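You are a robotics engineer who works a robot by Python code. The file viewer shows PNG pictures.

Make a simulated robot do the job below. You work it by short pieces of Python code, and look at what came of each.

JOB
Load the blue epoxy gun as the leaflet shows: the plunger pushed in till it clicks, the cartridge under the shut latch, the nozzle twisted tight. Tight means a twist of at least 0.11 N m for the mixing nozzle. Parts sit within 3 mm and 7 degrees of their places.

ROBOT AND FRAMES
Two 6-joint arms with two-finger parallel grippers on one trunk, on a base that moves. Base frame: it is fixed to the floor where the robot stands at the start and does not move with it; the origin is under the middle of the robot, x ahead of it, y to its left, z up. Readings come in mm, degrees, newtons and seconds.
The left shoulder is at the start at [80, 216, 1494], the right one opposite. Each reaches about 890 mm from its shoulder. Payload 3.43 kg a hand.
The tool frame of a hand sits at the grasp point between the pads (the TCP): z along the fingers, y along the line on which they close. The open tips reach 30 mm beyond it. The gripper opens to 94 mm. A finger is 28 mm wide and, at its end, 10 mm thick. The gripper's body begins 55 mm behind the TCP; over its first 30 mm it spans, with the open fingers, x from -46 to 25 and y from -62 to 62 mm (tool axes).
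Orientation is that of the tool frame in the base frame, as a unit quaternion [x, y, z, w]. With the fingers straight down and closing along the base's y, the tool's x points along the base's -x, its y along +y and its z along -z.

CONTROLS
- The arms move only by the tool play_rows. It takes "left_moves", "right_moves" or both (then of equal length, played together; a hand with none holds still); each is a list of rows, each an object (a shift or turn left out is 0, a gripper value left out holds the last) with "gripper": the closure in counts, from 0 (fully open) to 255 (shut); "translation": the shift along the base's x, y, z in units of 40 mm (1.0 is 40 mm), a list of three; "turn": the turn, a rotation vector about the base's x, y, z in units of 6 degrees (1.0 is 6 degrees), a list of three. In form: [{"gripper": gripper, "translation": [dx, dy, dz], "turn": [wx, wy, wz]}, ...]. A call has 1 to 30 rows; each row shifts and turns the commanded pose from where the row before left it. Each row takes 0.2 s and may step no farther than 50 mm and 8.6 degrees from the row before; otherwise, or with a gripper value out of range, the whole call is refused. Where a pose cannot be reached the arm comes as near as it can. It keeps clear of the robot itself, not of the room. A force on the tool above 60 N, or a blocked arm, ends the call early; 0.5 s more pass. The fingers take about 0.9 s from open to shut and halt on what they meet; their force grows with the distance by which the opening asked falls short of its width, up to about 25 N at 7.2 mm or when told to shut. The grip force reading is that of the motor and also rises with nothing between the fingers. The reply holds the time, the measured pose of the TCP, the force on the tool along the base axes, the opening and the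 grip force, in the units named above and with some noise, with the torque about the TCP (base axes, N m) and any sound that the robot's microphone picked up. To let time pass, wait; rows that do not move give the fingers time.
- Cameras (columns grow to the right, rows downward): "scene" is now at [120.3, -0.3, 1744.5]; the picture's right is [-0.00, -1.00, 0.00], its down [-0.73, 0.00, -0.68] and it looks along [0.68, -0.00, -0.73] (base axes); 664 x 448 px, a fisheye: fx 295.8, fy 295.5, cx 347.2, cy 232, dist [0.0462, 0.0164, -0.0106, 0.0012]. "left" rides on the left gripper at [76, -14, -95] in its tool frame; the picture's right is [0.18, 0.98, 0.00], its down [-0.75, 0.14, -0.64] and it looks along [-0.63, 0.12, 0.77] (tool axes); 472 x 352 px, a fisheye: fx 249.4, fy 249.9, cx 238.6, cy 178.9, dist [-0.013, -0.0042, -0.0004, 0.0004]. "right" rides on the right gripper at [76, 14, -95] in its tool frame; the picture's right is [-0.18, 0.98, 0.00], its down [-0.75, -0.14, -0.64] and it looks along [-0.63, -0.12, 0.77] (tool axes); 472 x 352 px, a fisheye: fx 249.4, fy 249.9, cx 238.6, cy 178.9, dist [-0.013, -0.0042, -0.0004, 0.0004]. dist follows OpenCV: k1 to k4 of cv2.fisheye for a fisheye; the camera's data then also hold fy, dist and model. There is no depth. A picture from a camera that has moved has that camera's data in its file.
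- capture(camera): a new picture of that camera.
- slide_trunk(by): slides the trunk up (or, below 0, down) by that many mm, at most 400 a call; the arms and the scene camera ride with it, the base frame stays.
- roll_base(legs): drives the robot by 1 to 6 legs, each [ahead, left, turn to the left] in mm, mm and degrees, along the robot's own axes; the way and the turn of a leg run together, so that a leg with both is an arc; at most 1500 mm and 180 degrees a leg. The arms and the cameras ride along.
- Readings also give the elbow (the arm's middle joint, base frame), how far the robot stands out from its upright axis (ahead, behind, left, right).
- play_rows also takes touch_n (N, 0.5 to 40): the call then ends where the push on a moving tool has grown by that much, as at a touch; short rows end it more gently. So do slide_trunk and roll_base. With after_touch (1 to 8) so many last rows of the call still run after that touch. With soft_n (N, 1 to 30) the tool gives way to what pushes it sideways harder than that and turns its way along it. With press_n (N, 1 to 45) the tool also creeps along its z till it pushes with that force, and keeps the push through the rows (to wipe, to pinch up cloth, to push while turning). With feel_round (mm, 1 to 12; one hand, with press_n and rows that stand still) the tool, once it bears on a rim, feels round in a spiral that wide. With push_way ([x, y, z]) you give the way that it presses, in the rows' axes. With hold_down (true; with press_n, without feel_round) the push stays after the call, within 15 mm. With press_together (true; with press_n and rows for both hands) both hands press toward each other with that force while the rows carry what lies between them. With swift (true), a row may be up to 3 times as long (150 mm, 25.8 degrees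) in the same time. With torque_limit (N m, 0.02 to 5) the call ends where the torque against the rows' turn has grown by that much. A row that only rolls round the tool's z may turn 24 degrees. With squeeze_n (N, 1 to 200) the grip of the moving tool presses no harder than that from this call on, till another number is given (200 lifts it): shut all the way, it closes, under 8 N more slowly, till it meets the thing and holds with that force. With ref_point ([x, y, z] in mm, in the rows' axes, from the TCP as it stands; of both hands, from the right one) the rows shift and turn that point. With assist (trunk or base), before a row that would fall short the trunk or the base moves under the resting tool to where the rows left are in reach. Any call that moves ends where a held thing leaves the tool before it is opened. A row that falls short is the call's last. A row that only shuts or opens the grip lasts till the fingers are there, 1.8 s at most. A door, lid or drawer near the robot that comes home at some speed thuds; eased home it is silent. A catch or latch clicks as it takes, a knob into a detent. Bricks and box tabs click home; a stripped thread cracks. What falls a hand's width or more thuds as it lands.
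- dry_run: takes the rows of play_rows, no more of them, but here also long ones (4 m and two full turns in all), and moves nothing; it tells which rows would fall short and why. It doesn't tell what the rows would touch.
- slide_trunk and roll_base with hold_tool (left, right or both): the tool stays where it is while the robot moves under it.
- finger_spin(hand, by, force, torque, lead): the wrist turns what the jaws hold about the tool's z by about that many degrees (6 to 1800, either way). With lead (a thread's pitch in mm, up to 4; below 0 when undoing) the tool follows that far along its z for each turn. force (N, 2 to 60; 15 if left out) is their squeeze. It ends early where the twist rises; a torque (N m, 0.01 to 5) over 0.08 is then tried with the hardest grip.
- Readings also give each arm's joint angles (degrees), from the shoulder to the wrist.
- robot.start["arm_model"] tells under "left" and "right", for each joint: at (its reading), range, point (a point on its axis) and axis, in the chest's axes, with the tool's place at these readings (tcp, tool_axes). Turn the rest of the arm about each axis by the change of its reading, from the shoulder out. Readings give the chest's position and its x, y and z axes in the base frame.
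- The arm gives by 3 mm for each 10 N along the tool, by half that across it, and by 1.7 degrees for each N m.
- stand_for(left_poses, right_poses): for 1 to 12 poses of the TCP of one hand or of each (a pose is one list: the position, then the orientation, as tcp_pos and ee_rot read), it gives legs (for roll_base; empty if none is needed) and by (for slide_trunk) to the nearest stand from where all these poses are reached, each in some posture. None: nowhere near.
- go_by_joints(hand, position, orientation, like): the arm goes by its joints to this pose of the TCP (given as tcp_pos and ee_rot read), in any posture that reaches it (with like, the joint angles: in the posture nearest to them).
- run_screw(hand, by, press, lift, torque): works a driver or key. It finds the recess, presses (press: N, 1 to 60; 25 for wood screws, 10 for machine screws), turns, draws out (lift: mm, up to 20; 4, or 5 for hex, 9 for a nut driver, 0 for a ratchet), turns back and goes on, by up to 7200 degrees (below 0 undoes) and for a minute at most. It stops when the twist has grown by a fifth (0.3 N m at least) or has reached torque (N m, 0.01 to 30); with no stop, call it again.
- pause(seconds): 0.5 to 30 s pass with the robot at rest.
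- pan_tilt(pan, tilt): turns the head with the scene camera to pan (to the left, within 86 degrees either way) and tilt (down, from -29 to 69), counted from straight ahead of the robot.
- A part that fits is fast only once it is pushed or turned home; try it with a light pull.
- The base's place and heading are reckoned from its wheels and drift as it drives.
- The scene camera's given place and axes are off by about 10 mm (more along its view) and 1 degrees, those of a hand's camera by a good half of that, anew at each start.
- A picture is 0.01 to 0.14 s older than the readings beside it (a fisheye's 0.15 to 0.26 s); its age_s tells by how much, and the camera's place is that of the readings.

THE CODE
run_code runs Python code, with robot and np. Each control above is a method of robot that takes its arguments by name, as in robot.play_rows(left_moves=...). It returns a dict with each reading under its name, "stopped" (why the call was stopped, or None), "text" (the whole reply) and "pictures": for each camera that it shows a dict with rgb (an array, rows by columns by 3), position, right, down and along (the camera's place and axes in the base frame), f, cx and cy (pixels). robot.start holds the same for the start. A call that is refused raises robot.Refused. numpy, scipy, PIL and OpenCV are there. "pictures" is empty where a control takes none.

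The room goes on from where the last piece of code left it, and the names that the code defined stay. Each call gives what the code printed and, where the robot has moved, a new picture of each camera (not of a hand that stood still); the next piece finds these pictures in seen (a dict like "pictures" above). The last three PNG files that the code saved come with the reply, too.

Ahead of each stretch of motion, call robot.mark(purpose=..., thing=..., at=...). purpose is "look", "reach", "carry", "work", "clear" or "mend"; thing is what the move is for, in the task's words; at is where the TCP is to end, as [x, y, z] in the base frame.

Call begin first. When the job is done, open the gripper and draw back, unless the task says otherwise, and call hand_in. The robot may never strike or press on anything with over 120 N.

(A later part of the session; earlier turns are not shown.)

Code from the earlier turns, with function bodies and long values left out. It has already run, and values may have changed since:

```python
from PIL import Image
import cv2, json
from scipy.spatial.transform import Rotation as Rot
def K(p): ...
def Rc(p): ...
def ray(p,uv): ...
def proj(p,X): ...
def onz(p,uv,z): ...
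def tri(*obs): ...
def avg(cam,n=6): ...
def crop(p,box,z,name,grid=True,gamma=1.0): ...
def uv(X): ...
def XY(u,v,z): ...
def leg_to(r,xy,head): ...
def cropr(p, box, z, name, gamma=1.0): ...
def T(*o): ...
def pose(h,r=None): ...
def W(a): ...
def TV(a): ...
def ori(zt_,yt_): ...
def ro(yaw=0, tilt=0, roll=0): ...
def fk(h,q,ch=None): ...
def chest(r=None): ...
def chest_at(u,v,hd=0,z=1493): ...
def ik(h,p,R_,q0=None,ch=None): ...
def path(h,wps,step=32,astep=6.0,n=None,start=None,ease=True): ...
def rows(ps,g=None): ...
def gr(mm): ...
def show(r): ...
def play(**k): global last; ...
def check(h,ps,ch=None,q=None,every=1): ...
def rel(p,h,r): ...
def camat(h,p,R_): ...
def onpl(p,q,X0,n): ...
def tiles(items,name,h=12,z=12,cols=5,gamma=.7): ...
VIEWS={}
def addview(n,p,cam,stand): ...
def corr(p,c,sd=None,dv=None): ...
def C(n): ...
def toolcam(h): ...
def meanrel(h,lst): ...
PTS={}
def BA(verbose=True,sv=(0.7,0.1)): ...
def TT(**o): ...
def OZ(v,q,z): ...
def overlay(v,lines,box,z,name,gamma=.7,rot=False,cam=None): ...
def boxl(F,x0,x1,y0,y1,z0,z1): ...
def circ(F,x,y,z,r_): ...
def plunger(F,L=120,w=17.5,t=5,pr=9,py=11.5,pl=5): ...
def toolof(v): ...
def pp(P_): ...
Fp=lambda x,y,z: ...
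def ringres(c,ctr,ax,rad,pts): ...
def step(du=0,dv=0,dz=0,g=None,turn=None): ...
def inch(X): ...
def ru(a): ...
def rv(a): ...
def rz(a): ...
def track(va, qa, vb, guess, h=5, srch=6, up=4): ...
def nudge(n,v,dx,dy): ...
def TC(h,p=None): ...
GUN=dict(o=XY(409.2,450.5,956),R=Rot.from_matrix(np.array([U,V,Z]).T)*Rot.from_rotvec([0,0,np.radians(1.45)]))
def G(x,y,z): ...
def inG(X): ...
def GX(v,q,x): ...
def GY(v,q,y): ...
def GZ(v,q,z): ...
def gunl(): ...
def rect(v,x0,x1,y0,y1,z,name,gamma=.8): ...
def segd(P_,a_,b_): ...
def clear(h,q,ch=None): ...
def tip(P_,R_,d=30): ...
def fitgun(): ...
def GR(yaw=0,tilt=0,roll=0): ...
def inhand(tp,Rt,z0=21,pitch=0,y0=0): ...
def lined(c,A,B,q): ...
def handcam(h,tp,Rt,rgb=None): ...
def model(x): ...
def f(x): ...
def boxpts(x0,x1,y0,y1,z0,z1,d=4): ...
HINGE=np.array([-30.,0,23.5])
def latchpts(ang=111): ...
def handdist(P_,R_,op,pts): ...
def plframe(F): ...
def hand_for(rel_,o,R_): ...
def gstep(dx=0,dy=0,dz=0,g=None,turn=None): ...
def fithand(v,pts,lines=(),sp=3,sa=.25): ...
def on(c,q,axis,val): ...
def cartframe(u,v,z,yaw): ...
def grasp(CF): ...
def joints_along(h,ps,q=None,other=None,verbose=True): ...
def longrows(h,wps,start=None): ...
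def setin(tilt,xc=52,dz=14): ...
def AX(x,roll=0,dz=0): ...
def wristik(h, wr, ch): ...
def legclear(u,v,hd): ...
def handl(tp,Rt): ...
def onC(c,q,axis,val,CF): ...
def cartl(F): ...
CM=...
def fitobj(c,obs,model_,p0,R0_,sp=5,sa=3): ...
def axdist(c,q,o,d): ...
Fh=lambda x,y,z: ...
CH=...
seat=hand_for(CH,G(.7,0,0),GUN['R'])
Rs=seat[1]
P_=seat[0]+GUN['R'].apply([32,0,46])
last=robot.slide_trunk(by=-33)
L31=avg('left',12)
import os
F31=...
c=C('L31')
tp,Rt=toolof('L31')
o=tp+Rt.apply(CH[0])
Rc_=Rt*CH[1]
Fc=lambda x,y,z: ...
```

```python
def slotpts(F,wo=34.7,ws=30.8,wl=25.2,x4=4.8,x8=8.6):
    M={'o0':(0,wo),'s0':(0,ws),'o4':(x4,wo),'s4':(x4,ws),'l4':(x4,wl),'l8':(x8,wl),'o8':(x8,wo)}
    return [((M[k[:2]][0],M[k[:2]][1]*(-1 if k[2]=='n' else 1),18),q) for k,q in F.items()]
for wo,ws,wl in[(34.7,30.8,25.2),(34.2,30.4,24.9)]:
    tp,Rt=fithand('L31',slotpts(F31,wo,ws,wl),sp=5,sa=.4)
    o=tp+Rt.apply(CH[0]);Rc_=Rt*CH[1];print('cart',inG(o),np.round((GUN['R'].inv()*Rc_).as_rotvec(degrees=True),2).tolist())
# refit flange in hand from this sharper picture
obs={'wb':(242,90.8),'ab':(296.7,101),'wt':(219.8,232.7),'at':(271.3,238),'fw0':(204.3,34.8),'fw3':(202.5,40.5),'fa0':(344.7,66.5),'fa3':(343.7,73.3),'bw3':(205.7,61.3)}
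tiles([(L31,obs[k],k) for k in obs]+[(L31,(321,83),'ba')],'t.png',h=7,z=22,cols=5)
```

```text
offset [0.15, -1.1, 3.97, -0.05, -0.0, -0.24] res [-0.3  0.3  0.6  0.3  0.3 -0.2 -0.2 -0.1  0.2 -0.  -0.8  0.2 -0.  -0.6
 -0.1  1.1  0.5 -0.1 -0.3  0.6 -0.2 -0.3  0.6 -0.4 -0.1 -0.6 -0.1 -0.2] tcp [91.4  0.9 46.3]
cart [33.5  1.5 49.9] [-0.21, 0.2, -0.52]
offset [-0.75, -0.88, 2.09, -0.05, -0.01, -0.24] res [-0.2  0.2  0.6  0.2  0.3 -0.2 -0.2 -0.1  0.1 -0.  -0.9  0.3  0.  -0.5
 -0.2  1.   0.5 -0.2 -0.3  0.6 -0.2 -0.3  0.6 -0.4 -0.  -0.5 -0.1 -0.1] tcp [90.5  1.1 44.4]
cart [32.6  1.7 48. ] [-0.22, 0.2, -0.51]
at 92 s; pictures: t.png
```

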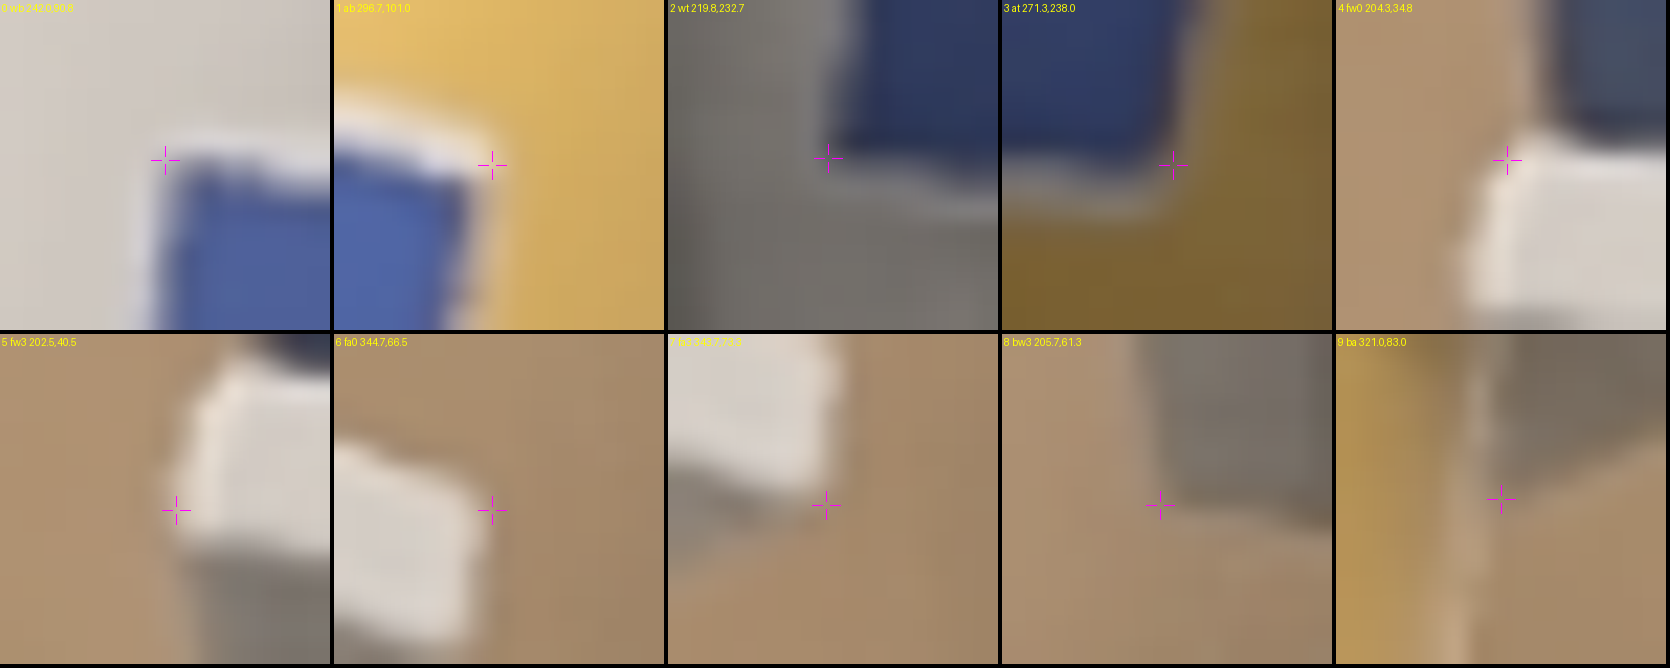

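```python
robot.mark(purpose='carry',thing='cartridge',at=(seat[0]+GUN['R'].apply([0,0,32])).tolist())
ws=np.array([.15,.3,.3,.18,.07]);wz=np.array([.1,.2,.27,.27,.16])
play(left_moves=[gstep(-32.1*a,(-1.6+.5)*a,-13.5*b,turn=[.2*a,0,.5*a]) for a,b in zip(ws,wz)]+[gstep()])
L32=avg('left',12);addview('L32',L32,'left',4)
crop(L32,(170,10,370,110),8,'c.png',gamma=.6)
tp,Rt=toolof('L32');print(inG(tp))
```

```text
t 93.6 stopped None
left [468.4 454.3 983.3] z [-0.496, -0.025, -0.868] y [-0.025, 1.0, -0.015] F [-0.2  0.1 -1.2] T [0.009, -0.004, -0.03] open 51.5 grip 24.5 q [-14.9, 42.6, 0.0, 43.8, -28.3, -95.3, -74.5]
right [ 788.8  450.9 1007.5] z [-0.425, -0.001, -0.905] y [0.002, -1.0, 0.0] F [0.5 0.1 0.9] T [0.009, -0.004, -0.01] open 0.0 grip 19.3 q [2.7, 35.1, 0.0, 63.0, 25.4, -98.4, -88.7]
  >> left joints allow a turn about the tool's z of: [90.0, -240.0]
[57.3  1.9 28.7]
at 94 s; pictures: scene, left, c.png
```

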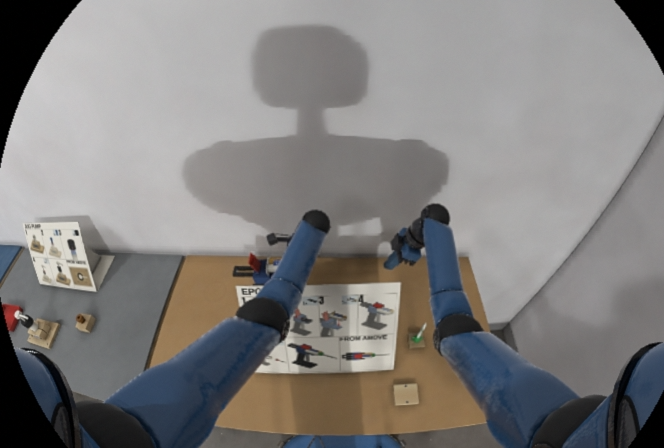

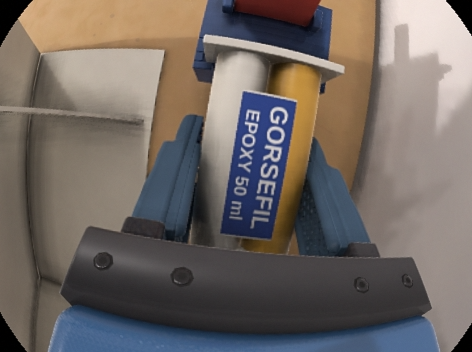

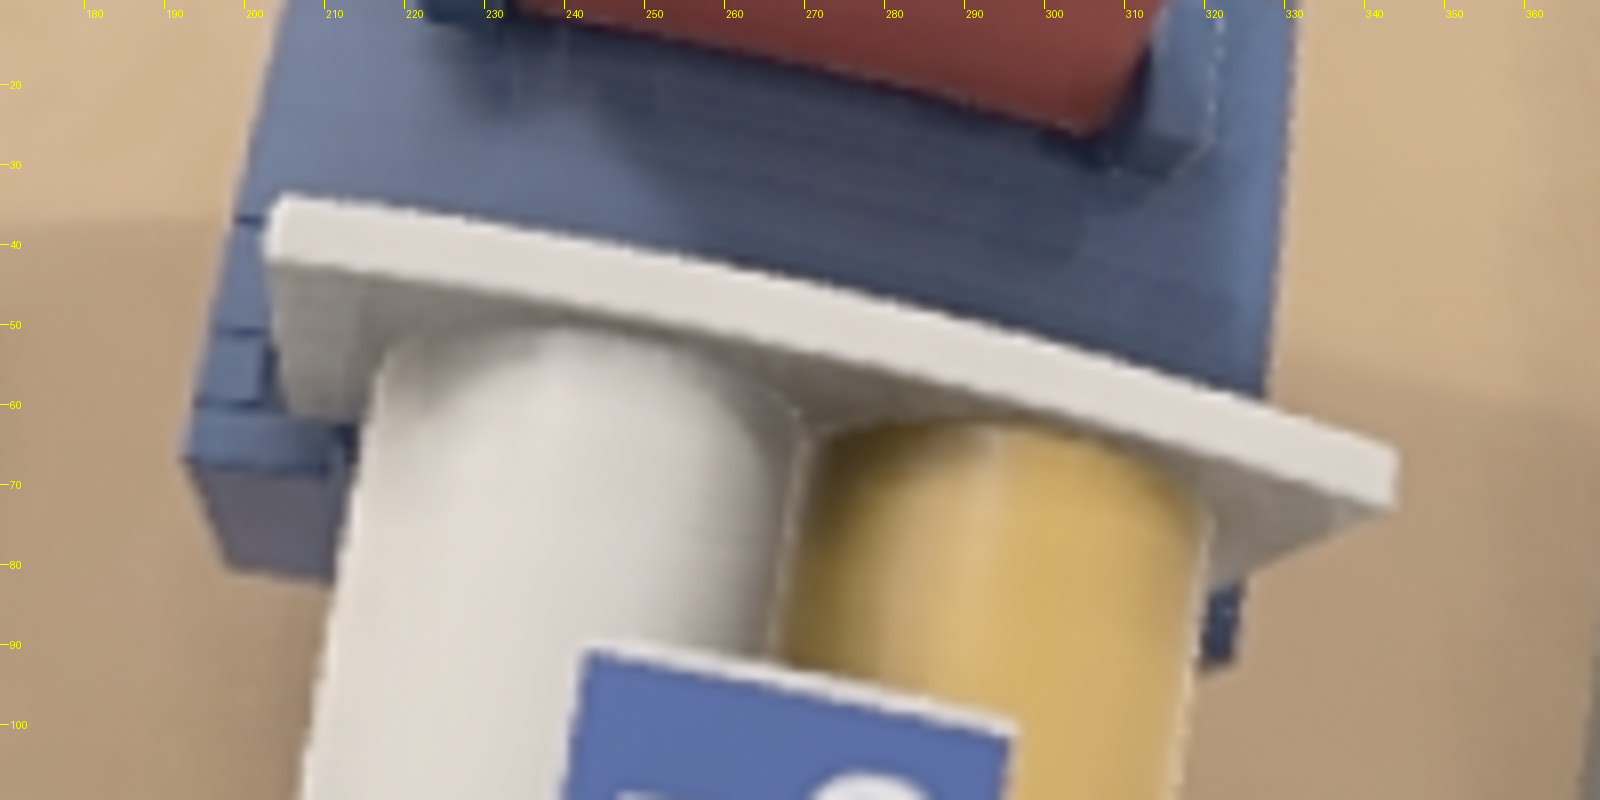

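```python
crop(L32,(186,32,226,84),20,'a.png',gamma=.6)
crop(L32,(305,50,345,102),20,'b.png',gamma=.6)
Image.fromarray(np.hstack([np.array(Image.open('a.png')),np.array(Image.open('b.png'))])).save('c.png');os.remove('a.png');os.remove('b.png')
```

```text
at 94 s; pictures: c.png
```

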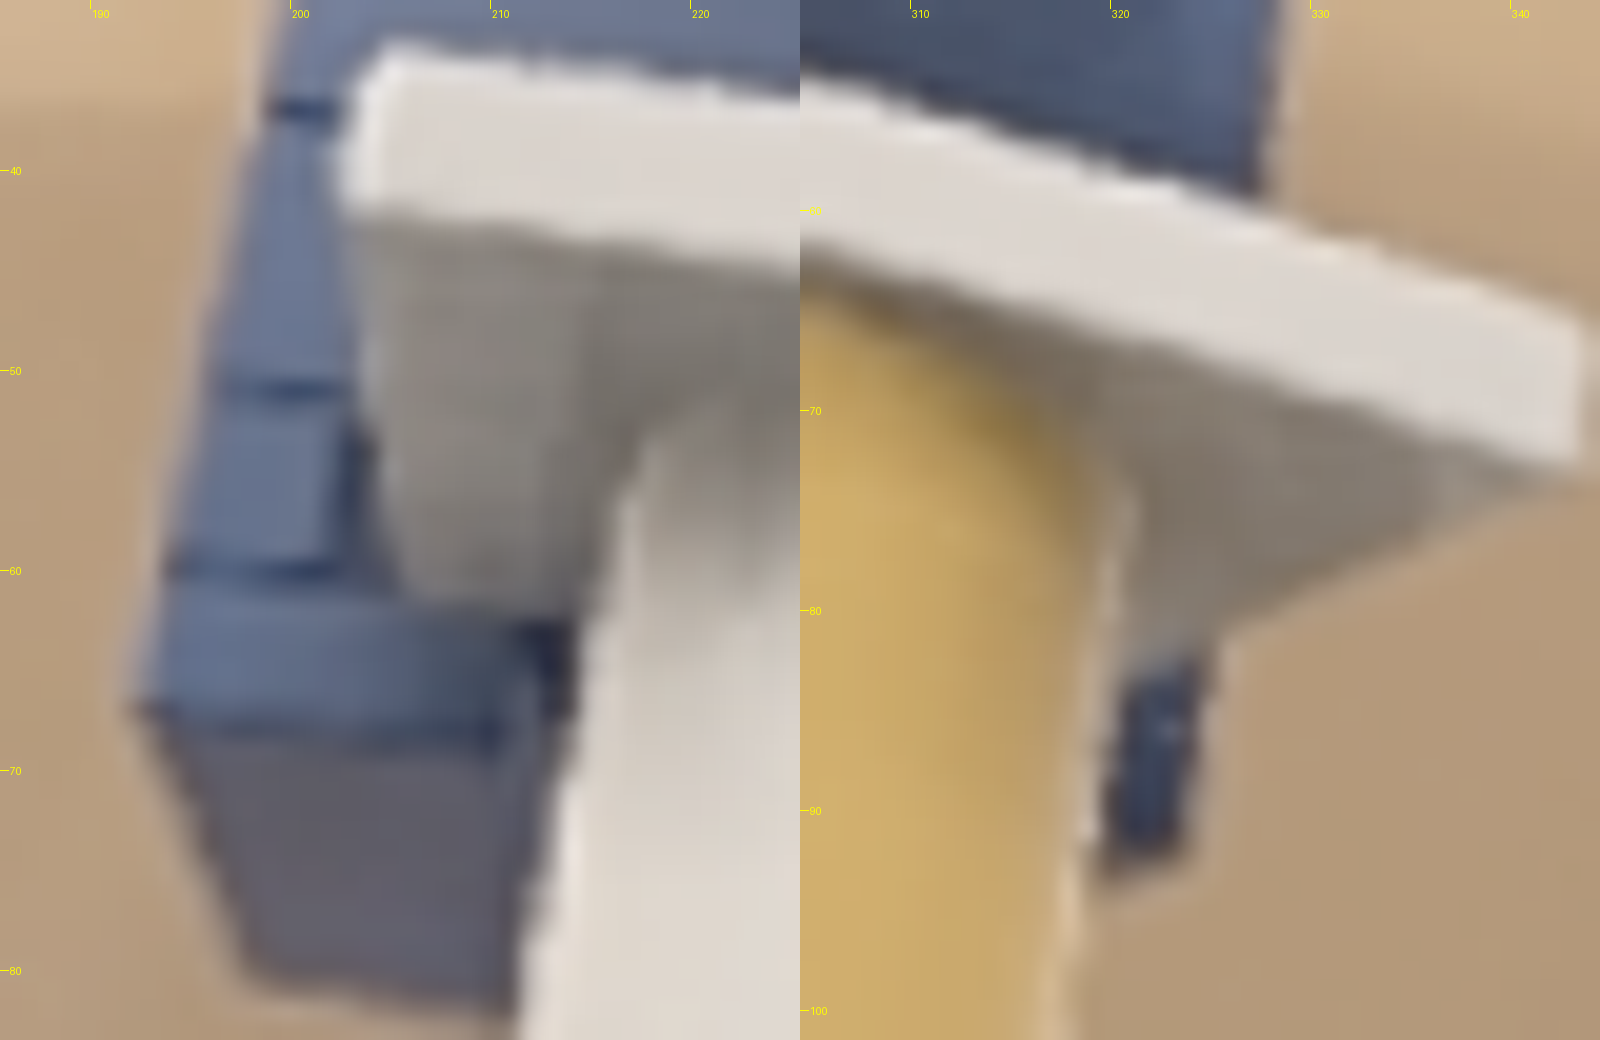

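```python
F32={'o0n':(196.1,50.8),'s0n':(202.7,51.5),'o4n':(193.8,60.1),'s4n':(202.1,60.4),'o8n':(192.3,66.9),'l8n':(210.7,68.8),'o8f':(324.2,92.9)}
for wo,ws_,wl in[(34.7,30.8,25.2),(34.2,30.4,24.9),(35.1,31,25.4)]:
    pts=slotpts(F32,wo,ws_,wl)+[((8.6,-wo,-18),(197.7,81))]
    lines=[((-20,wo,18),(8,wo,18),(328.4,50.5)),((-30,wo,18),(8,wo,18),(331.8,12)),((-30,-wo,18),(8,-wo,18),(205.0,10))]
    tp,Rt=fithand('L32',pts,lines,sp=5,sa=.4)
    o=tp+Rt.apply(CH[0]);Rc_=Rt*CH[1];print('cart',inG(o),np.round((GUN['R'].inv()*Rc_).as_rotvec(degrees=True),2).tolist())
    c=handcam('left',tp,Rt)
    for zb in(-14,):
        h=inG(o)[2]+zb
        print(' corner at',inG(onz(c,(205.7,61.3),G(0,0,h)[2])))
```

```text
offset [1.71, -0.32, -0.93, 0.16, 0.08, -0.05] res [-0.5  0.2  0.5  0.4 -0.  -0.5 -0.7  0.2  0.1 -0.3  0.3  0.2 -0.4 -0.3
  0.3 -0.  -0.3 -0.2 -0.1] tcp [59.1  1.6 27.8]
cart [ 1.2  1.5 31.5] [0.07, 0.23, 0.2]
 corner at [  4.7 -28.6  17.5]
offset [1.23, -0.13, -2.58, 0.18, 0.01, -0.08] res [-0.4  0.1  0.4  0.3  0.  -0.5 -0.7  0.1  0.1 -0.2  0.2  0.3 -0.4 -0.2
  0.4  0.2 -0.3 -0.1 -0.1] tcp [58.6  1.8 26.1]
cart [ 0.7  1.7 29.7] [0.09, 0.16, 0.17]
 corner at [  4.3 -28.4  15.7]
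offset [2.09, -0.43, 0.35, 0.12, 0.13, -0.03] res [-0.6  0.3  0.6  0.5 -0.1 -0.5 -0.5  0.2 -0.  -0.4  0.4  0.2 -0.4 -0.3
  0.2 -0.1 -0.3 -0.2 -0. ] tcp [59.4  1.5 29.1]
cart [ 1.5  1.4 32.8] [0.03, 0.28, 0.22]
 corner at [  5.1 -28.8  18.8]
at 94 s; pictures: none, as the robot has not moved
```

```python
play(left_moves=[gstep(-1.1,-1.4,0.3),gstep(),gstep()])
L33=avg('left',10);addview('L33',L33,'left',4)
def two(p,b1,b2,z=20,name='c.png',g=.6):
    crop(p,b1,z,'a.png',gamma=g);crop(p,b2,z,'b.png',gamma=g)
    Image.fromarray(np.hstack([np.array(Image.open('a.png')),np.array(Image.open('b.png'))])).save(name);os.remove('a.png');os.remove('b.png')
two(L33,(186,32,226,84),(305,50,345,102))
```

```text
t 94.2 stopped None
left [467.3 452.1 983.3] z [-0.495, -0.026, -0.868] y [-0.028, 1.0, -0.014] F [ 0.3 -0.6 -0.6] T [0.0, -0.022, 0.02] open 51.5 grip 25.0 q [-14.8, 42.0, 0.0, 44.9, -28.3, -95.8, -74.9]
right [ 788.7  450.8 1007.5] z [-0.425, -0.001, -0.905] y [0.002, -1.0, 0.0] F [-0.3  0.5  0.8] T [-0.027, -0.009, 0.03] open 0.0 grip 20.0 q [2.7, 35.1, 0.0, 63.0, 25.4, -98.4, -88.7]
  >> left joints allow a turn about the tool's z of: [90.0, -240.0]
at 94 s; pictures: scene, c.png
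```

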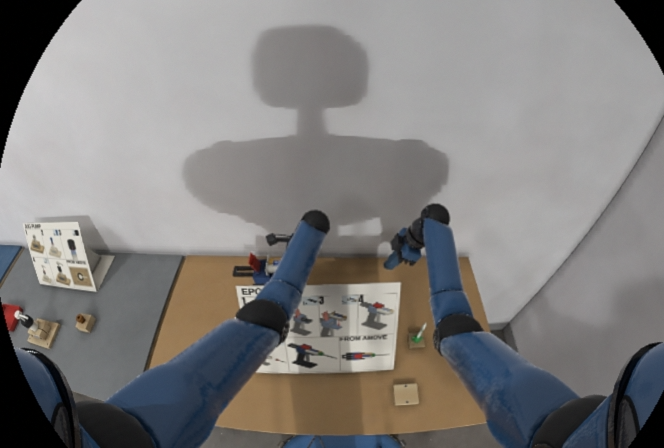

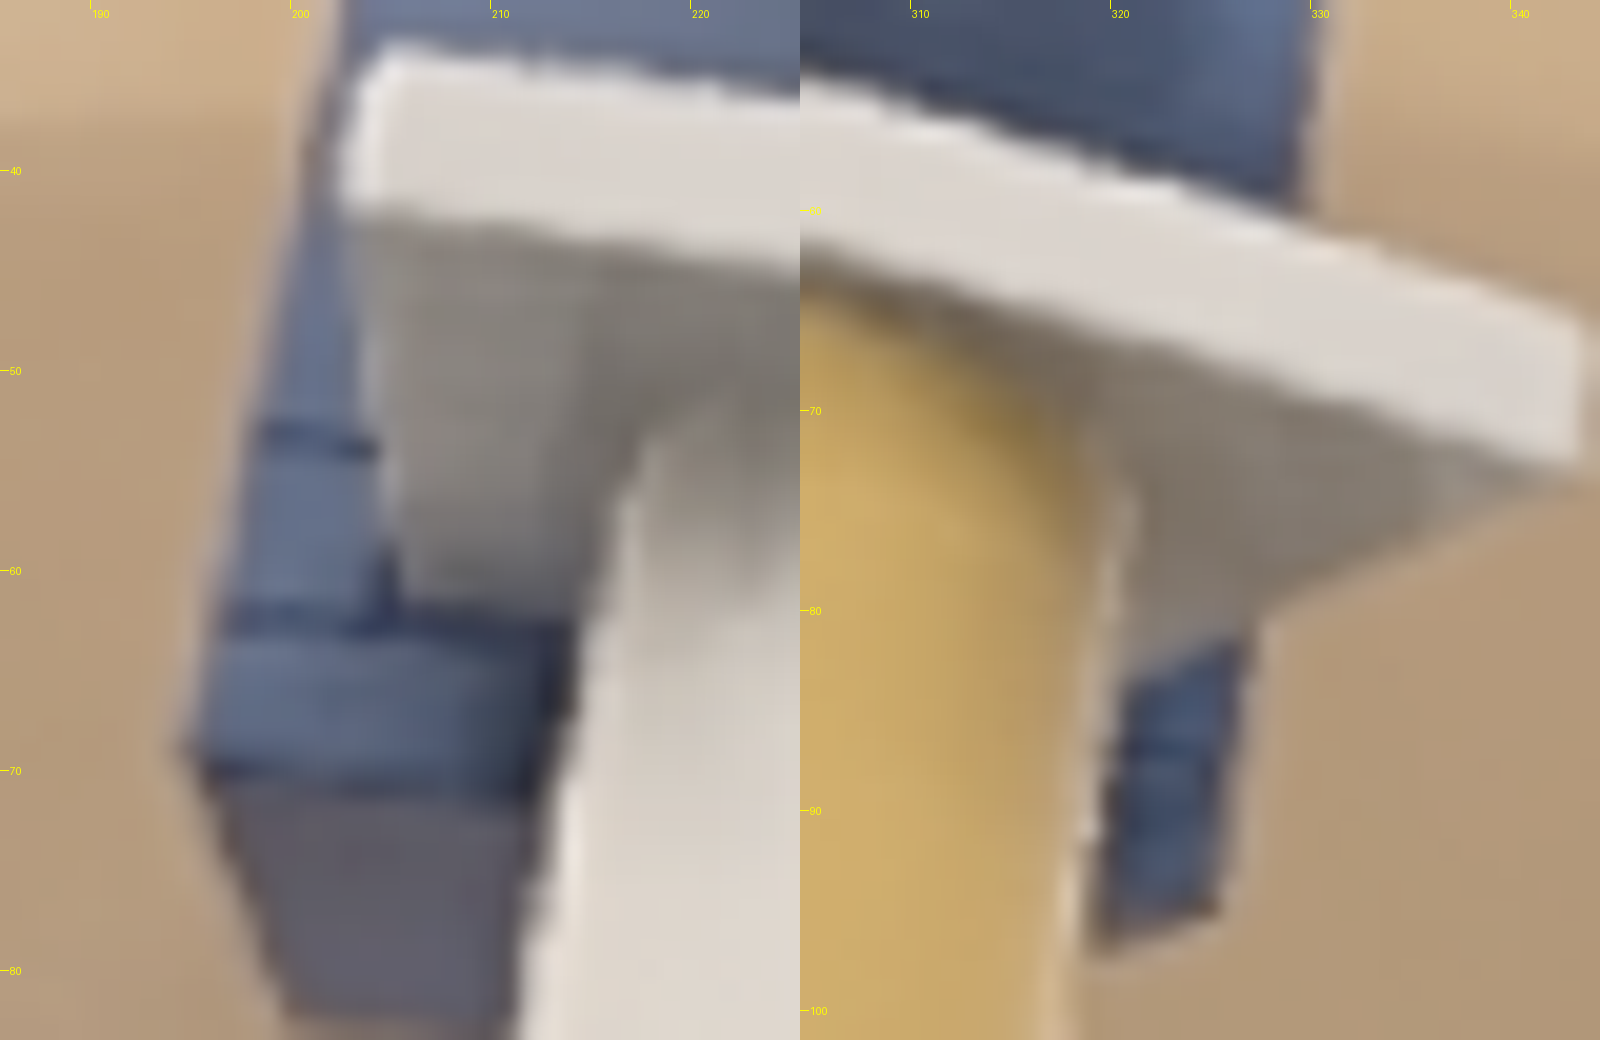

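```python
robot.mark(purpose='carry',thing='cartridge',at=seat[0].tolist())
p_before=pose('left')[0]
play(left_moves=[gstep(dz=-d) for d in[2,3,4,5,5,5,4,3,2,2,2]],touch_n=3)
print(inG(pose('left')[0]),inG(p_before))
L34=avg('left',10);addview('L34',L34,'left',4)
crop(L34,(160,0,380,130),7,'c.png',gamma=.6)
```

```text
t 97.0 stopped stopped in row 11 (left hand): the force on the tool changed by as much as was asked; the commanded pose now lies on the row's line, as far along as the tool got
left [467.5 452.5 952. ] z [-0.492, -0.026, -0.87] y [-0.028, 1.0, -0.014] F [0.1 0.3 0.7] T [0.004, 0.054, -0.02] open 51.5 grip 24.0 q [-14.8, 44.7, 0.0, 33.9, -28.1, -88.4, -70.8]
right [ 788.8  451.  1007.3] z [-0.425, -0.001, -0.905] y [0.0, -1.0, 0.001] F [ 0.8 -0.2 -0.3] T [0.0, 0.0, 0.01] open 0.0 grip 19.7 q [2.7, 35.1, 0.0, 63.0, 25.4, -98.4, -88.7]
  >> left joints allow a turn about the tool's z of: [100.0, -240.0]
  >> stopped in row 11 (left hand): the force on the tool changed by as much as was asked; the commanded pose now lies on the row's line, as far along as the tool got
[57.5 -0.1 -3.2] [57.3 -0.5 28.1]
at 97 s; pictures: scene, left, c.png
```

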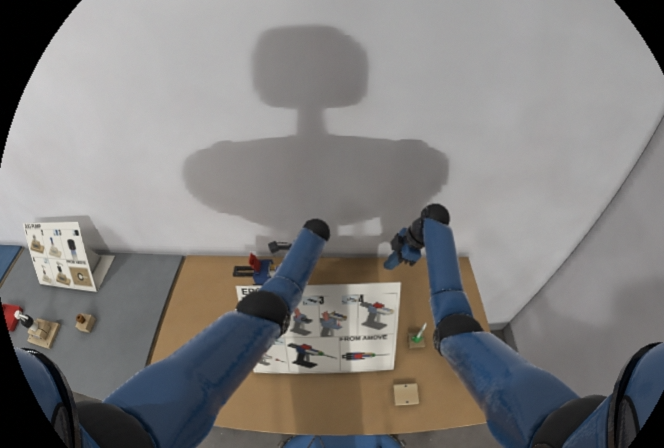

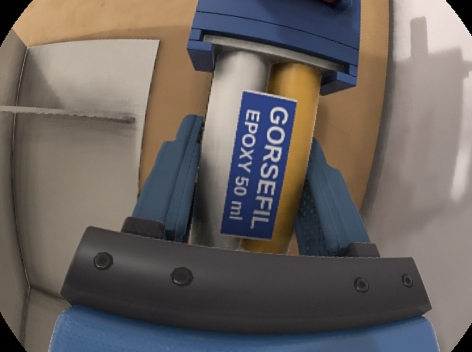

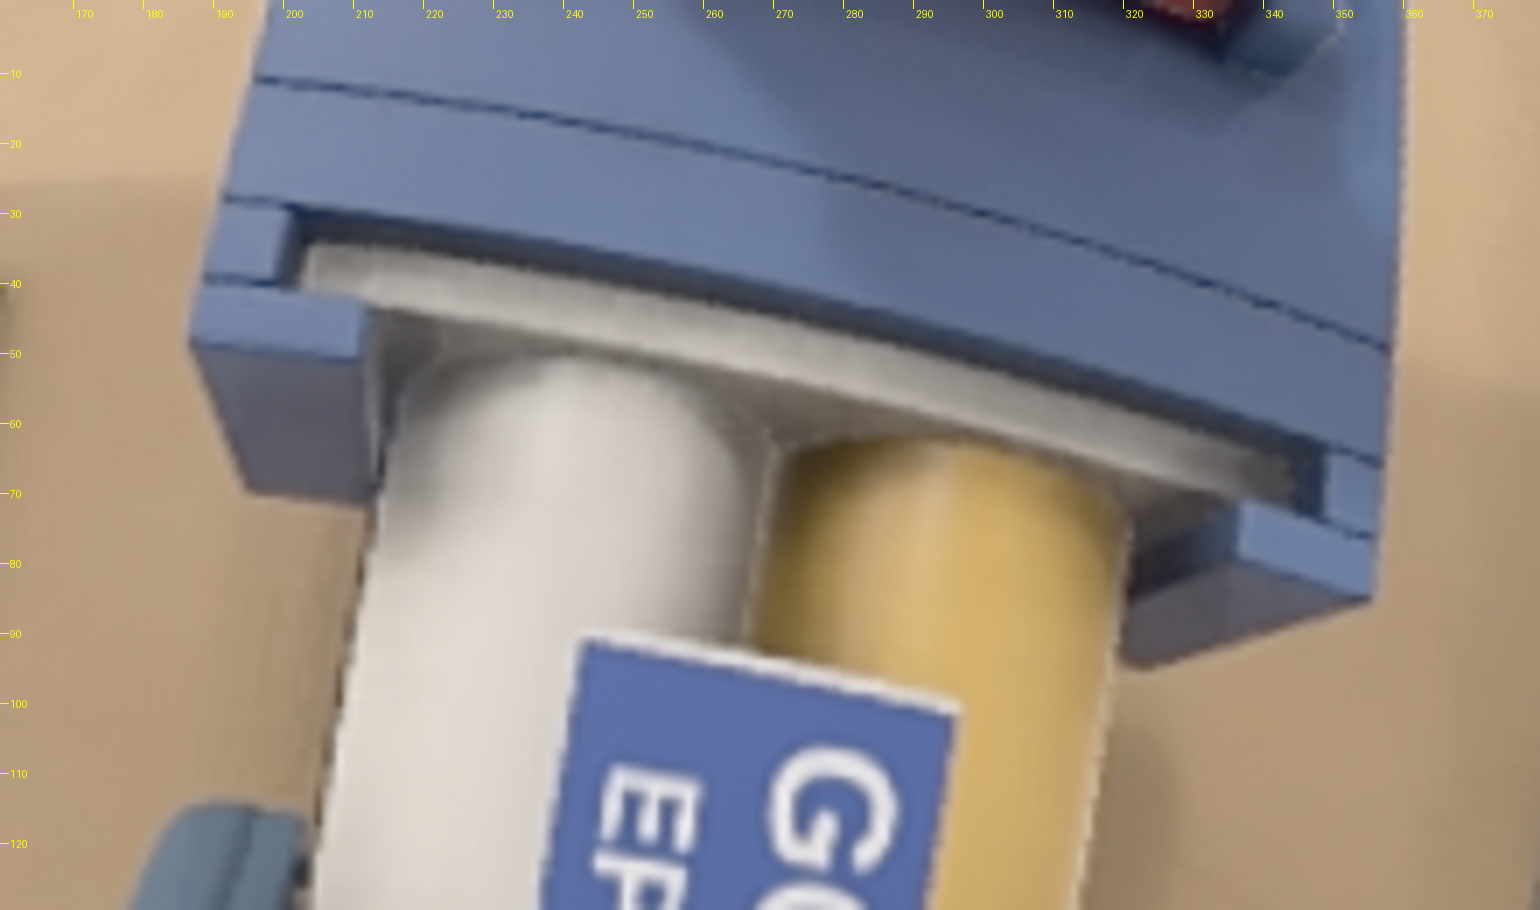

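```python
px=lambda X,Y:(160+X/7-.5,Y/7-.5)
F34={'o0n':px(222,198),'s0n':px(288,205),'o4n':px(203,277),'s4n':px(272,285),'l4n':px(367,305),'l8n':px(360,360),'o8n':px(190,342),'o0f':px(1384,464),'s0f':px(1326,448),'o4f':px(1378,540),'s4f':px(1322,520),'l4f':px(1240,497),'l8f':px(1238,560),'o8f':px(1375,600)}
pts=slotpts(F34)+[((8.6,-34.7,-18),px(245,493)),((8.6,34.7,-18),px(1145,672))]
tp,Rt=fithand('L34',pts,sp=5,sa=.6)
o=tp+Rt.apply(CH[0]);Rc_=Rt*CH[1];print('cart',inG(o),np.round((GUN['R'].inv()*Rc_).as_rotvec(degrees=True),2).tolist())
c=handcam('left',tp,Rt,L34['rgb'])
print({k:np.round(inG(onz(c,q,G(0,0,18)[2])),1).tolist()[:2] for k,q in F34.items()})
print(HINGE)
# latch geometry from the views so far
for v,box in[('L14',None),('L15',None),('L16',None),('L9',None)]:
    c_=C(v);q=proj(c_,G(-35,0,45));print(v,inG(c_['position']),q)
```

```text
offset [0.51, -0.39, -0.21, -0.17, -0.13, -0.32] res [-0.4  0.5  0.1  0.5 -0.3  0.1 -0.1  0.   0.9 -1.   0.   0.  -0.4 -0.3
  0.1  0.7  0.6  0.2 -0.   0.1  0.2  0.3  0.3 -0.3 -0.4 -0.8 -0.4 -0.1
  0.5  0.3 -0.6 -0.2] tcp [58.3  0.5 -3.7]
cart [ 0.4  0.5 -0.4] [-0.12, -0.08, 0.17]
{'o0n': [-0.2, -34.6], 's0n': [-0.2, -30.9], 'o4n': [4.8, -34.6], 's4n': [4.8, -30.8], 'l4n': [5.3, -25.4], 'l8n': [8.6, -25.2], 'o8n': [8.7, -34.5], 'o0f': [-0.3, 34.6], 's0f': [0.0, 30.5], 'o4f': [4.7, 34.7], 's4f': [4.7, 30.7], 'l4f': [5.0, 25.1], 'l8f': [8.9, 25.4], 'o8f': [8.6, 34.9]}
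[-30.    0.   23.5]
L14 [-158.4 -164.7  257.8] [226.3 117.2]
L15 [-163.2 -166.6  258. ] [223.5 119.9]
L16 [-181.9 -107.2  145.3] [241.7 159.3]
L9 [ 112.8 -203.9  279.7] [306.9  89.6]
at 97 s; pictures: none, as the robot has not moved
```

```python
def latl(ang,L0=-3,L1=53,t=2.5):
    Rr=Rot.from_rotvec([0,-np.radians(ang),0]);F=lambda x,y,z:G(*(Rr.apply([x,y,z])+HINGE));return boxl(F,L0,L1,-20,20,-t,t)
ims=[]
for v in['L14','L16','L9']:
    q=proj(C(v),G(-30,0,40));h=40 if v!='L16' else 60;z=14 if v!='L16' else 9
    box=(int(q[0]-h),int(q[1]-h),int(q[0]+h),int(q[1]+h))
    ims.append(overlay(v,[],box,z,None,gamma=.6).resize((640,640)));ims.append(overlay(v,latl(111),box,z,None,gamma=.6).resize((640,640)))
Image.fromarray(np.vstack([np.hstack([np.array(ims[i]) for i in(0,2,4)]),np.hstack([np.array(ims[i]) for i in(1,3,5)])])).save('c.png')
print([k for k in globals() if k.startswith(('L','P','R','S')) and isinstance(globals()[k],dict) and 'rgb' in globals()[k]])
```

```text
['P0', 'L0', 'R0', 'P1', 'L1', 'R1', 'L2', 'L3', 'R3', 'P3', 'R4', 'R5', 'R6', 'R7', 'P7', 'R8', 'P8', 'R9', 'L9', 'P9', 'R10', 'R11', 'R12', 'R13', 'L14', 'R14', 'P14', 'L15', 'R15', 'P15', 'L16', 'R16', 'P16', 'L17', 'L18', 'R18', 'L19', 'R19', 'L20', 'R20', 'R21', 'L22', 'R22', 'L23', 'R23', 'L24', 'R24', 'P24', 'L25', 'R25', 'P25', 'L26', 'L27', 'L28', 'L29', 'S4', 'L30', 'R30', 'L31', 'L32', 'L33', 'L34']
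at 97 s; pictures: c.png
```

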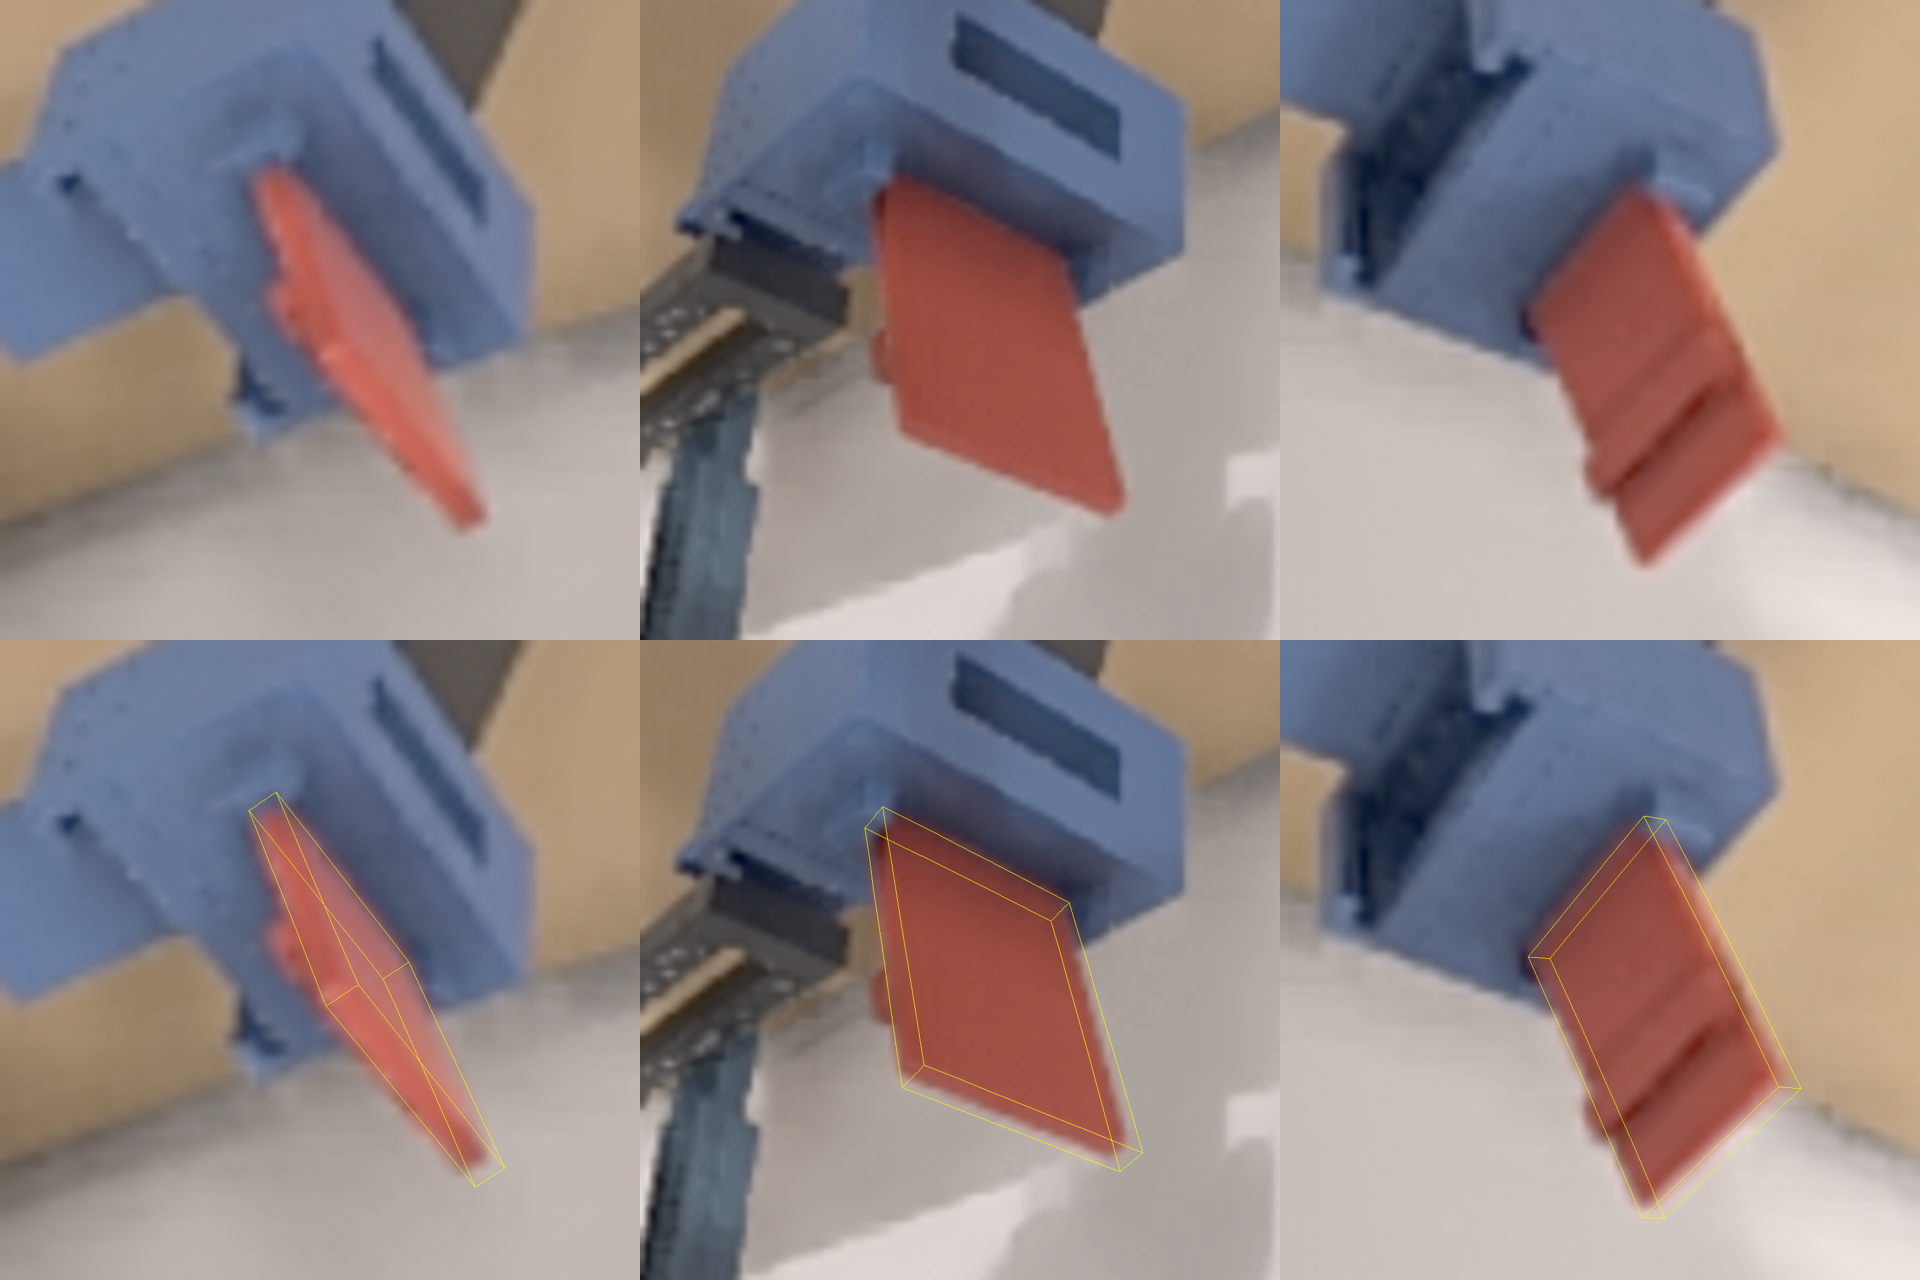

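```python
def rect(v,s0,s1,t0,t1,res=4):
    c=C(v);bl,br,tl,tr=[PTS[k] for k in('bl','br','tl','tr')]
    Wd=np.linalg.norm(br-bl);Hh=np.linalg.norm(tl-bl)
    s=np.linspace(s0,s1,int((s1-s0)*Wd*res));t=np.linspace(t1,t0,int((t1-t0)*Hh*res));S_,T_=np.meshgrid(s,t)
    X=(bl*((1-S_)*(1-T_))[...,None]+br*(S_*(1-T_))[...,None]+tl*((1-S_)*T_)[...,None]+tr*(S_*T_)[...,None]).reshape(-1,3)
    q=proj(c,X).reshape(S_.shape+(2,)).astype(np.float32)
    return cv2.remap(c['rgb'],q[...,0],q[...,1],cv2.INTER_CUBIC)
bl,br,tl,tr=[PTS[k] for k in('bl','br','tl','tr')]
for v in VIEWS:
    c=C(v);X=bl+.125*(br-bl)+.22*(tl-bl);q=proj(c,X);d=np.linalg.norm(c['position']-X)
    nrm=np.cross(br-bl,tl-bl);nrm/=np.linalg.norm(nrm)
    if 0<q[0]<c['rgb'].shape[1] and 0<q[1]<c['rgb'].shape[0] and (c['position']-X)@nrm>0: print(v,round(d),q,round((c['position']-X)@nrm/d,2))
Image.fromarray(np.vstack([rect('L1',0,.7,0,.48,5),rect('L2',0,.7,0,.48,5)])).save('c.png')
```

```text
P0 1075 [379.9 264. ] 0.8
L0 468 [ 20.2 144.5] 0.35
R0 405 [320.3 223.8] 0.97
P1 1003 [325.3 291.9] 0.87
L1 307 [108.7  79. ] 0.69
R1 409 [439.2 151.2] 0.72
R3 549 [216.6 208.9] 0.34
P3 1003 [325.5 292.4] 0.87
R4 544 [230.5 307.5] 0.29
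R5 538 [231.5 321.8] 0.27
R6 535 [230.5 322.4] 0.28
R7 586 [273.9 224.5] 0.42
P7 1003 [325.7 291.9] 0.87
R8 645 [220.8 327.9] 0.16
P8 1002 [325.8 292. ] 0.87
R9 655 [210.7 325.1] 0.18
P9 912 [343.4 352.9] 0.75
P14 912 [343.6 352.6] 0.75
P15 903 [345.3 360.6] 0.74
P16 904 [345.2 360.6] 0.74
P24 904 [345.2 360.7] 0.74
P25 904 [345.2 360.6] 0.74
P30 928 [268.9 359.3] 0.72
at 97 s; pictures: c.png
```

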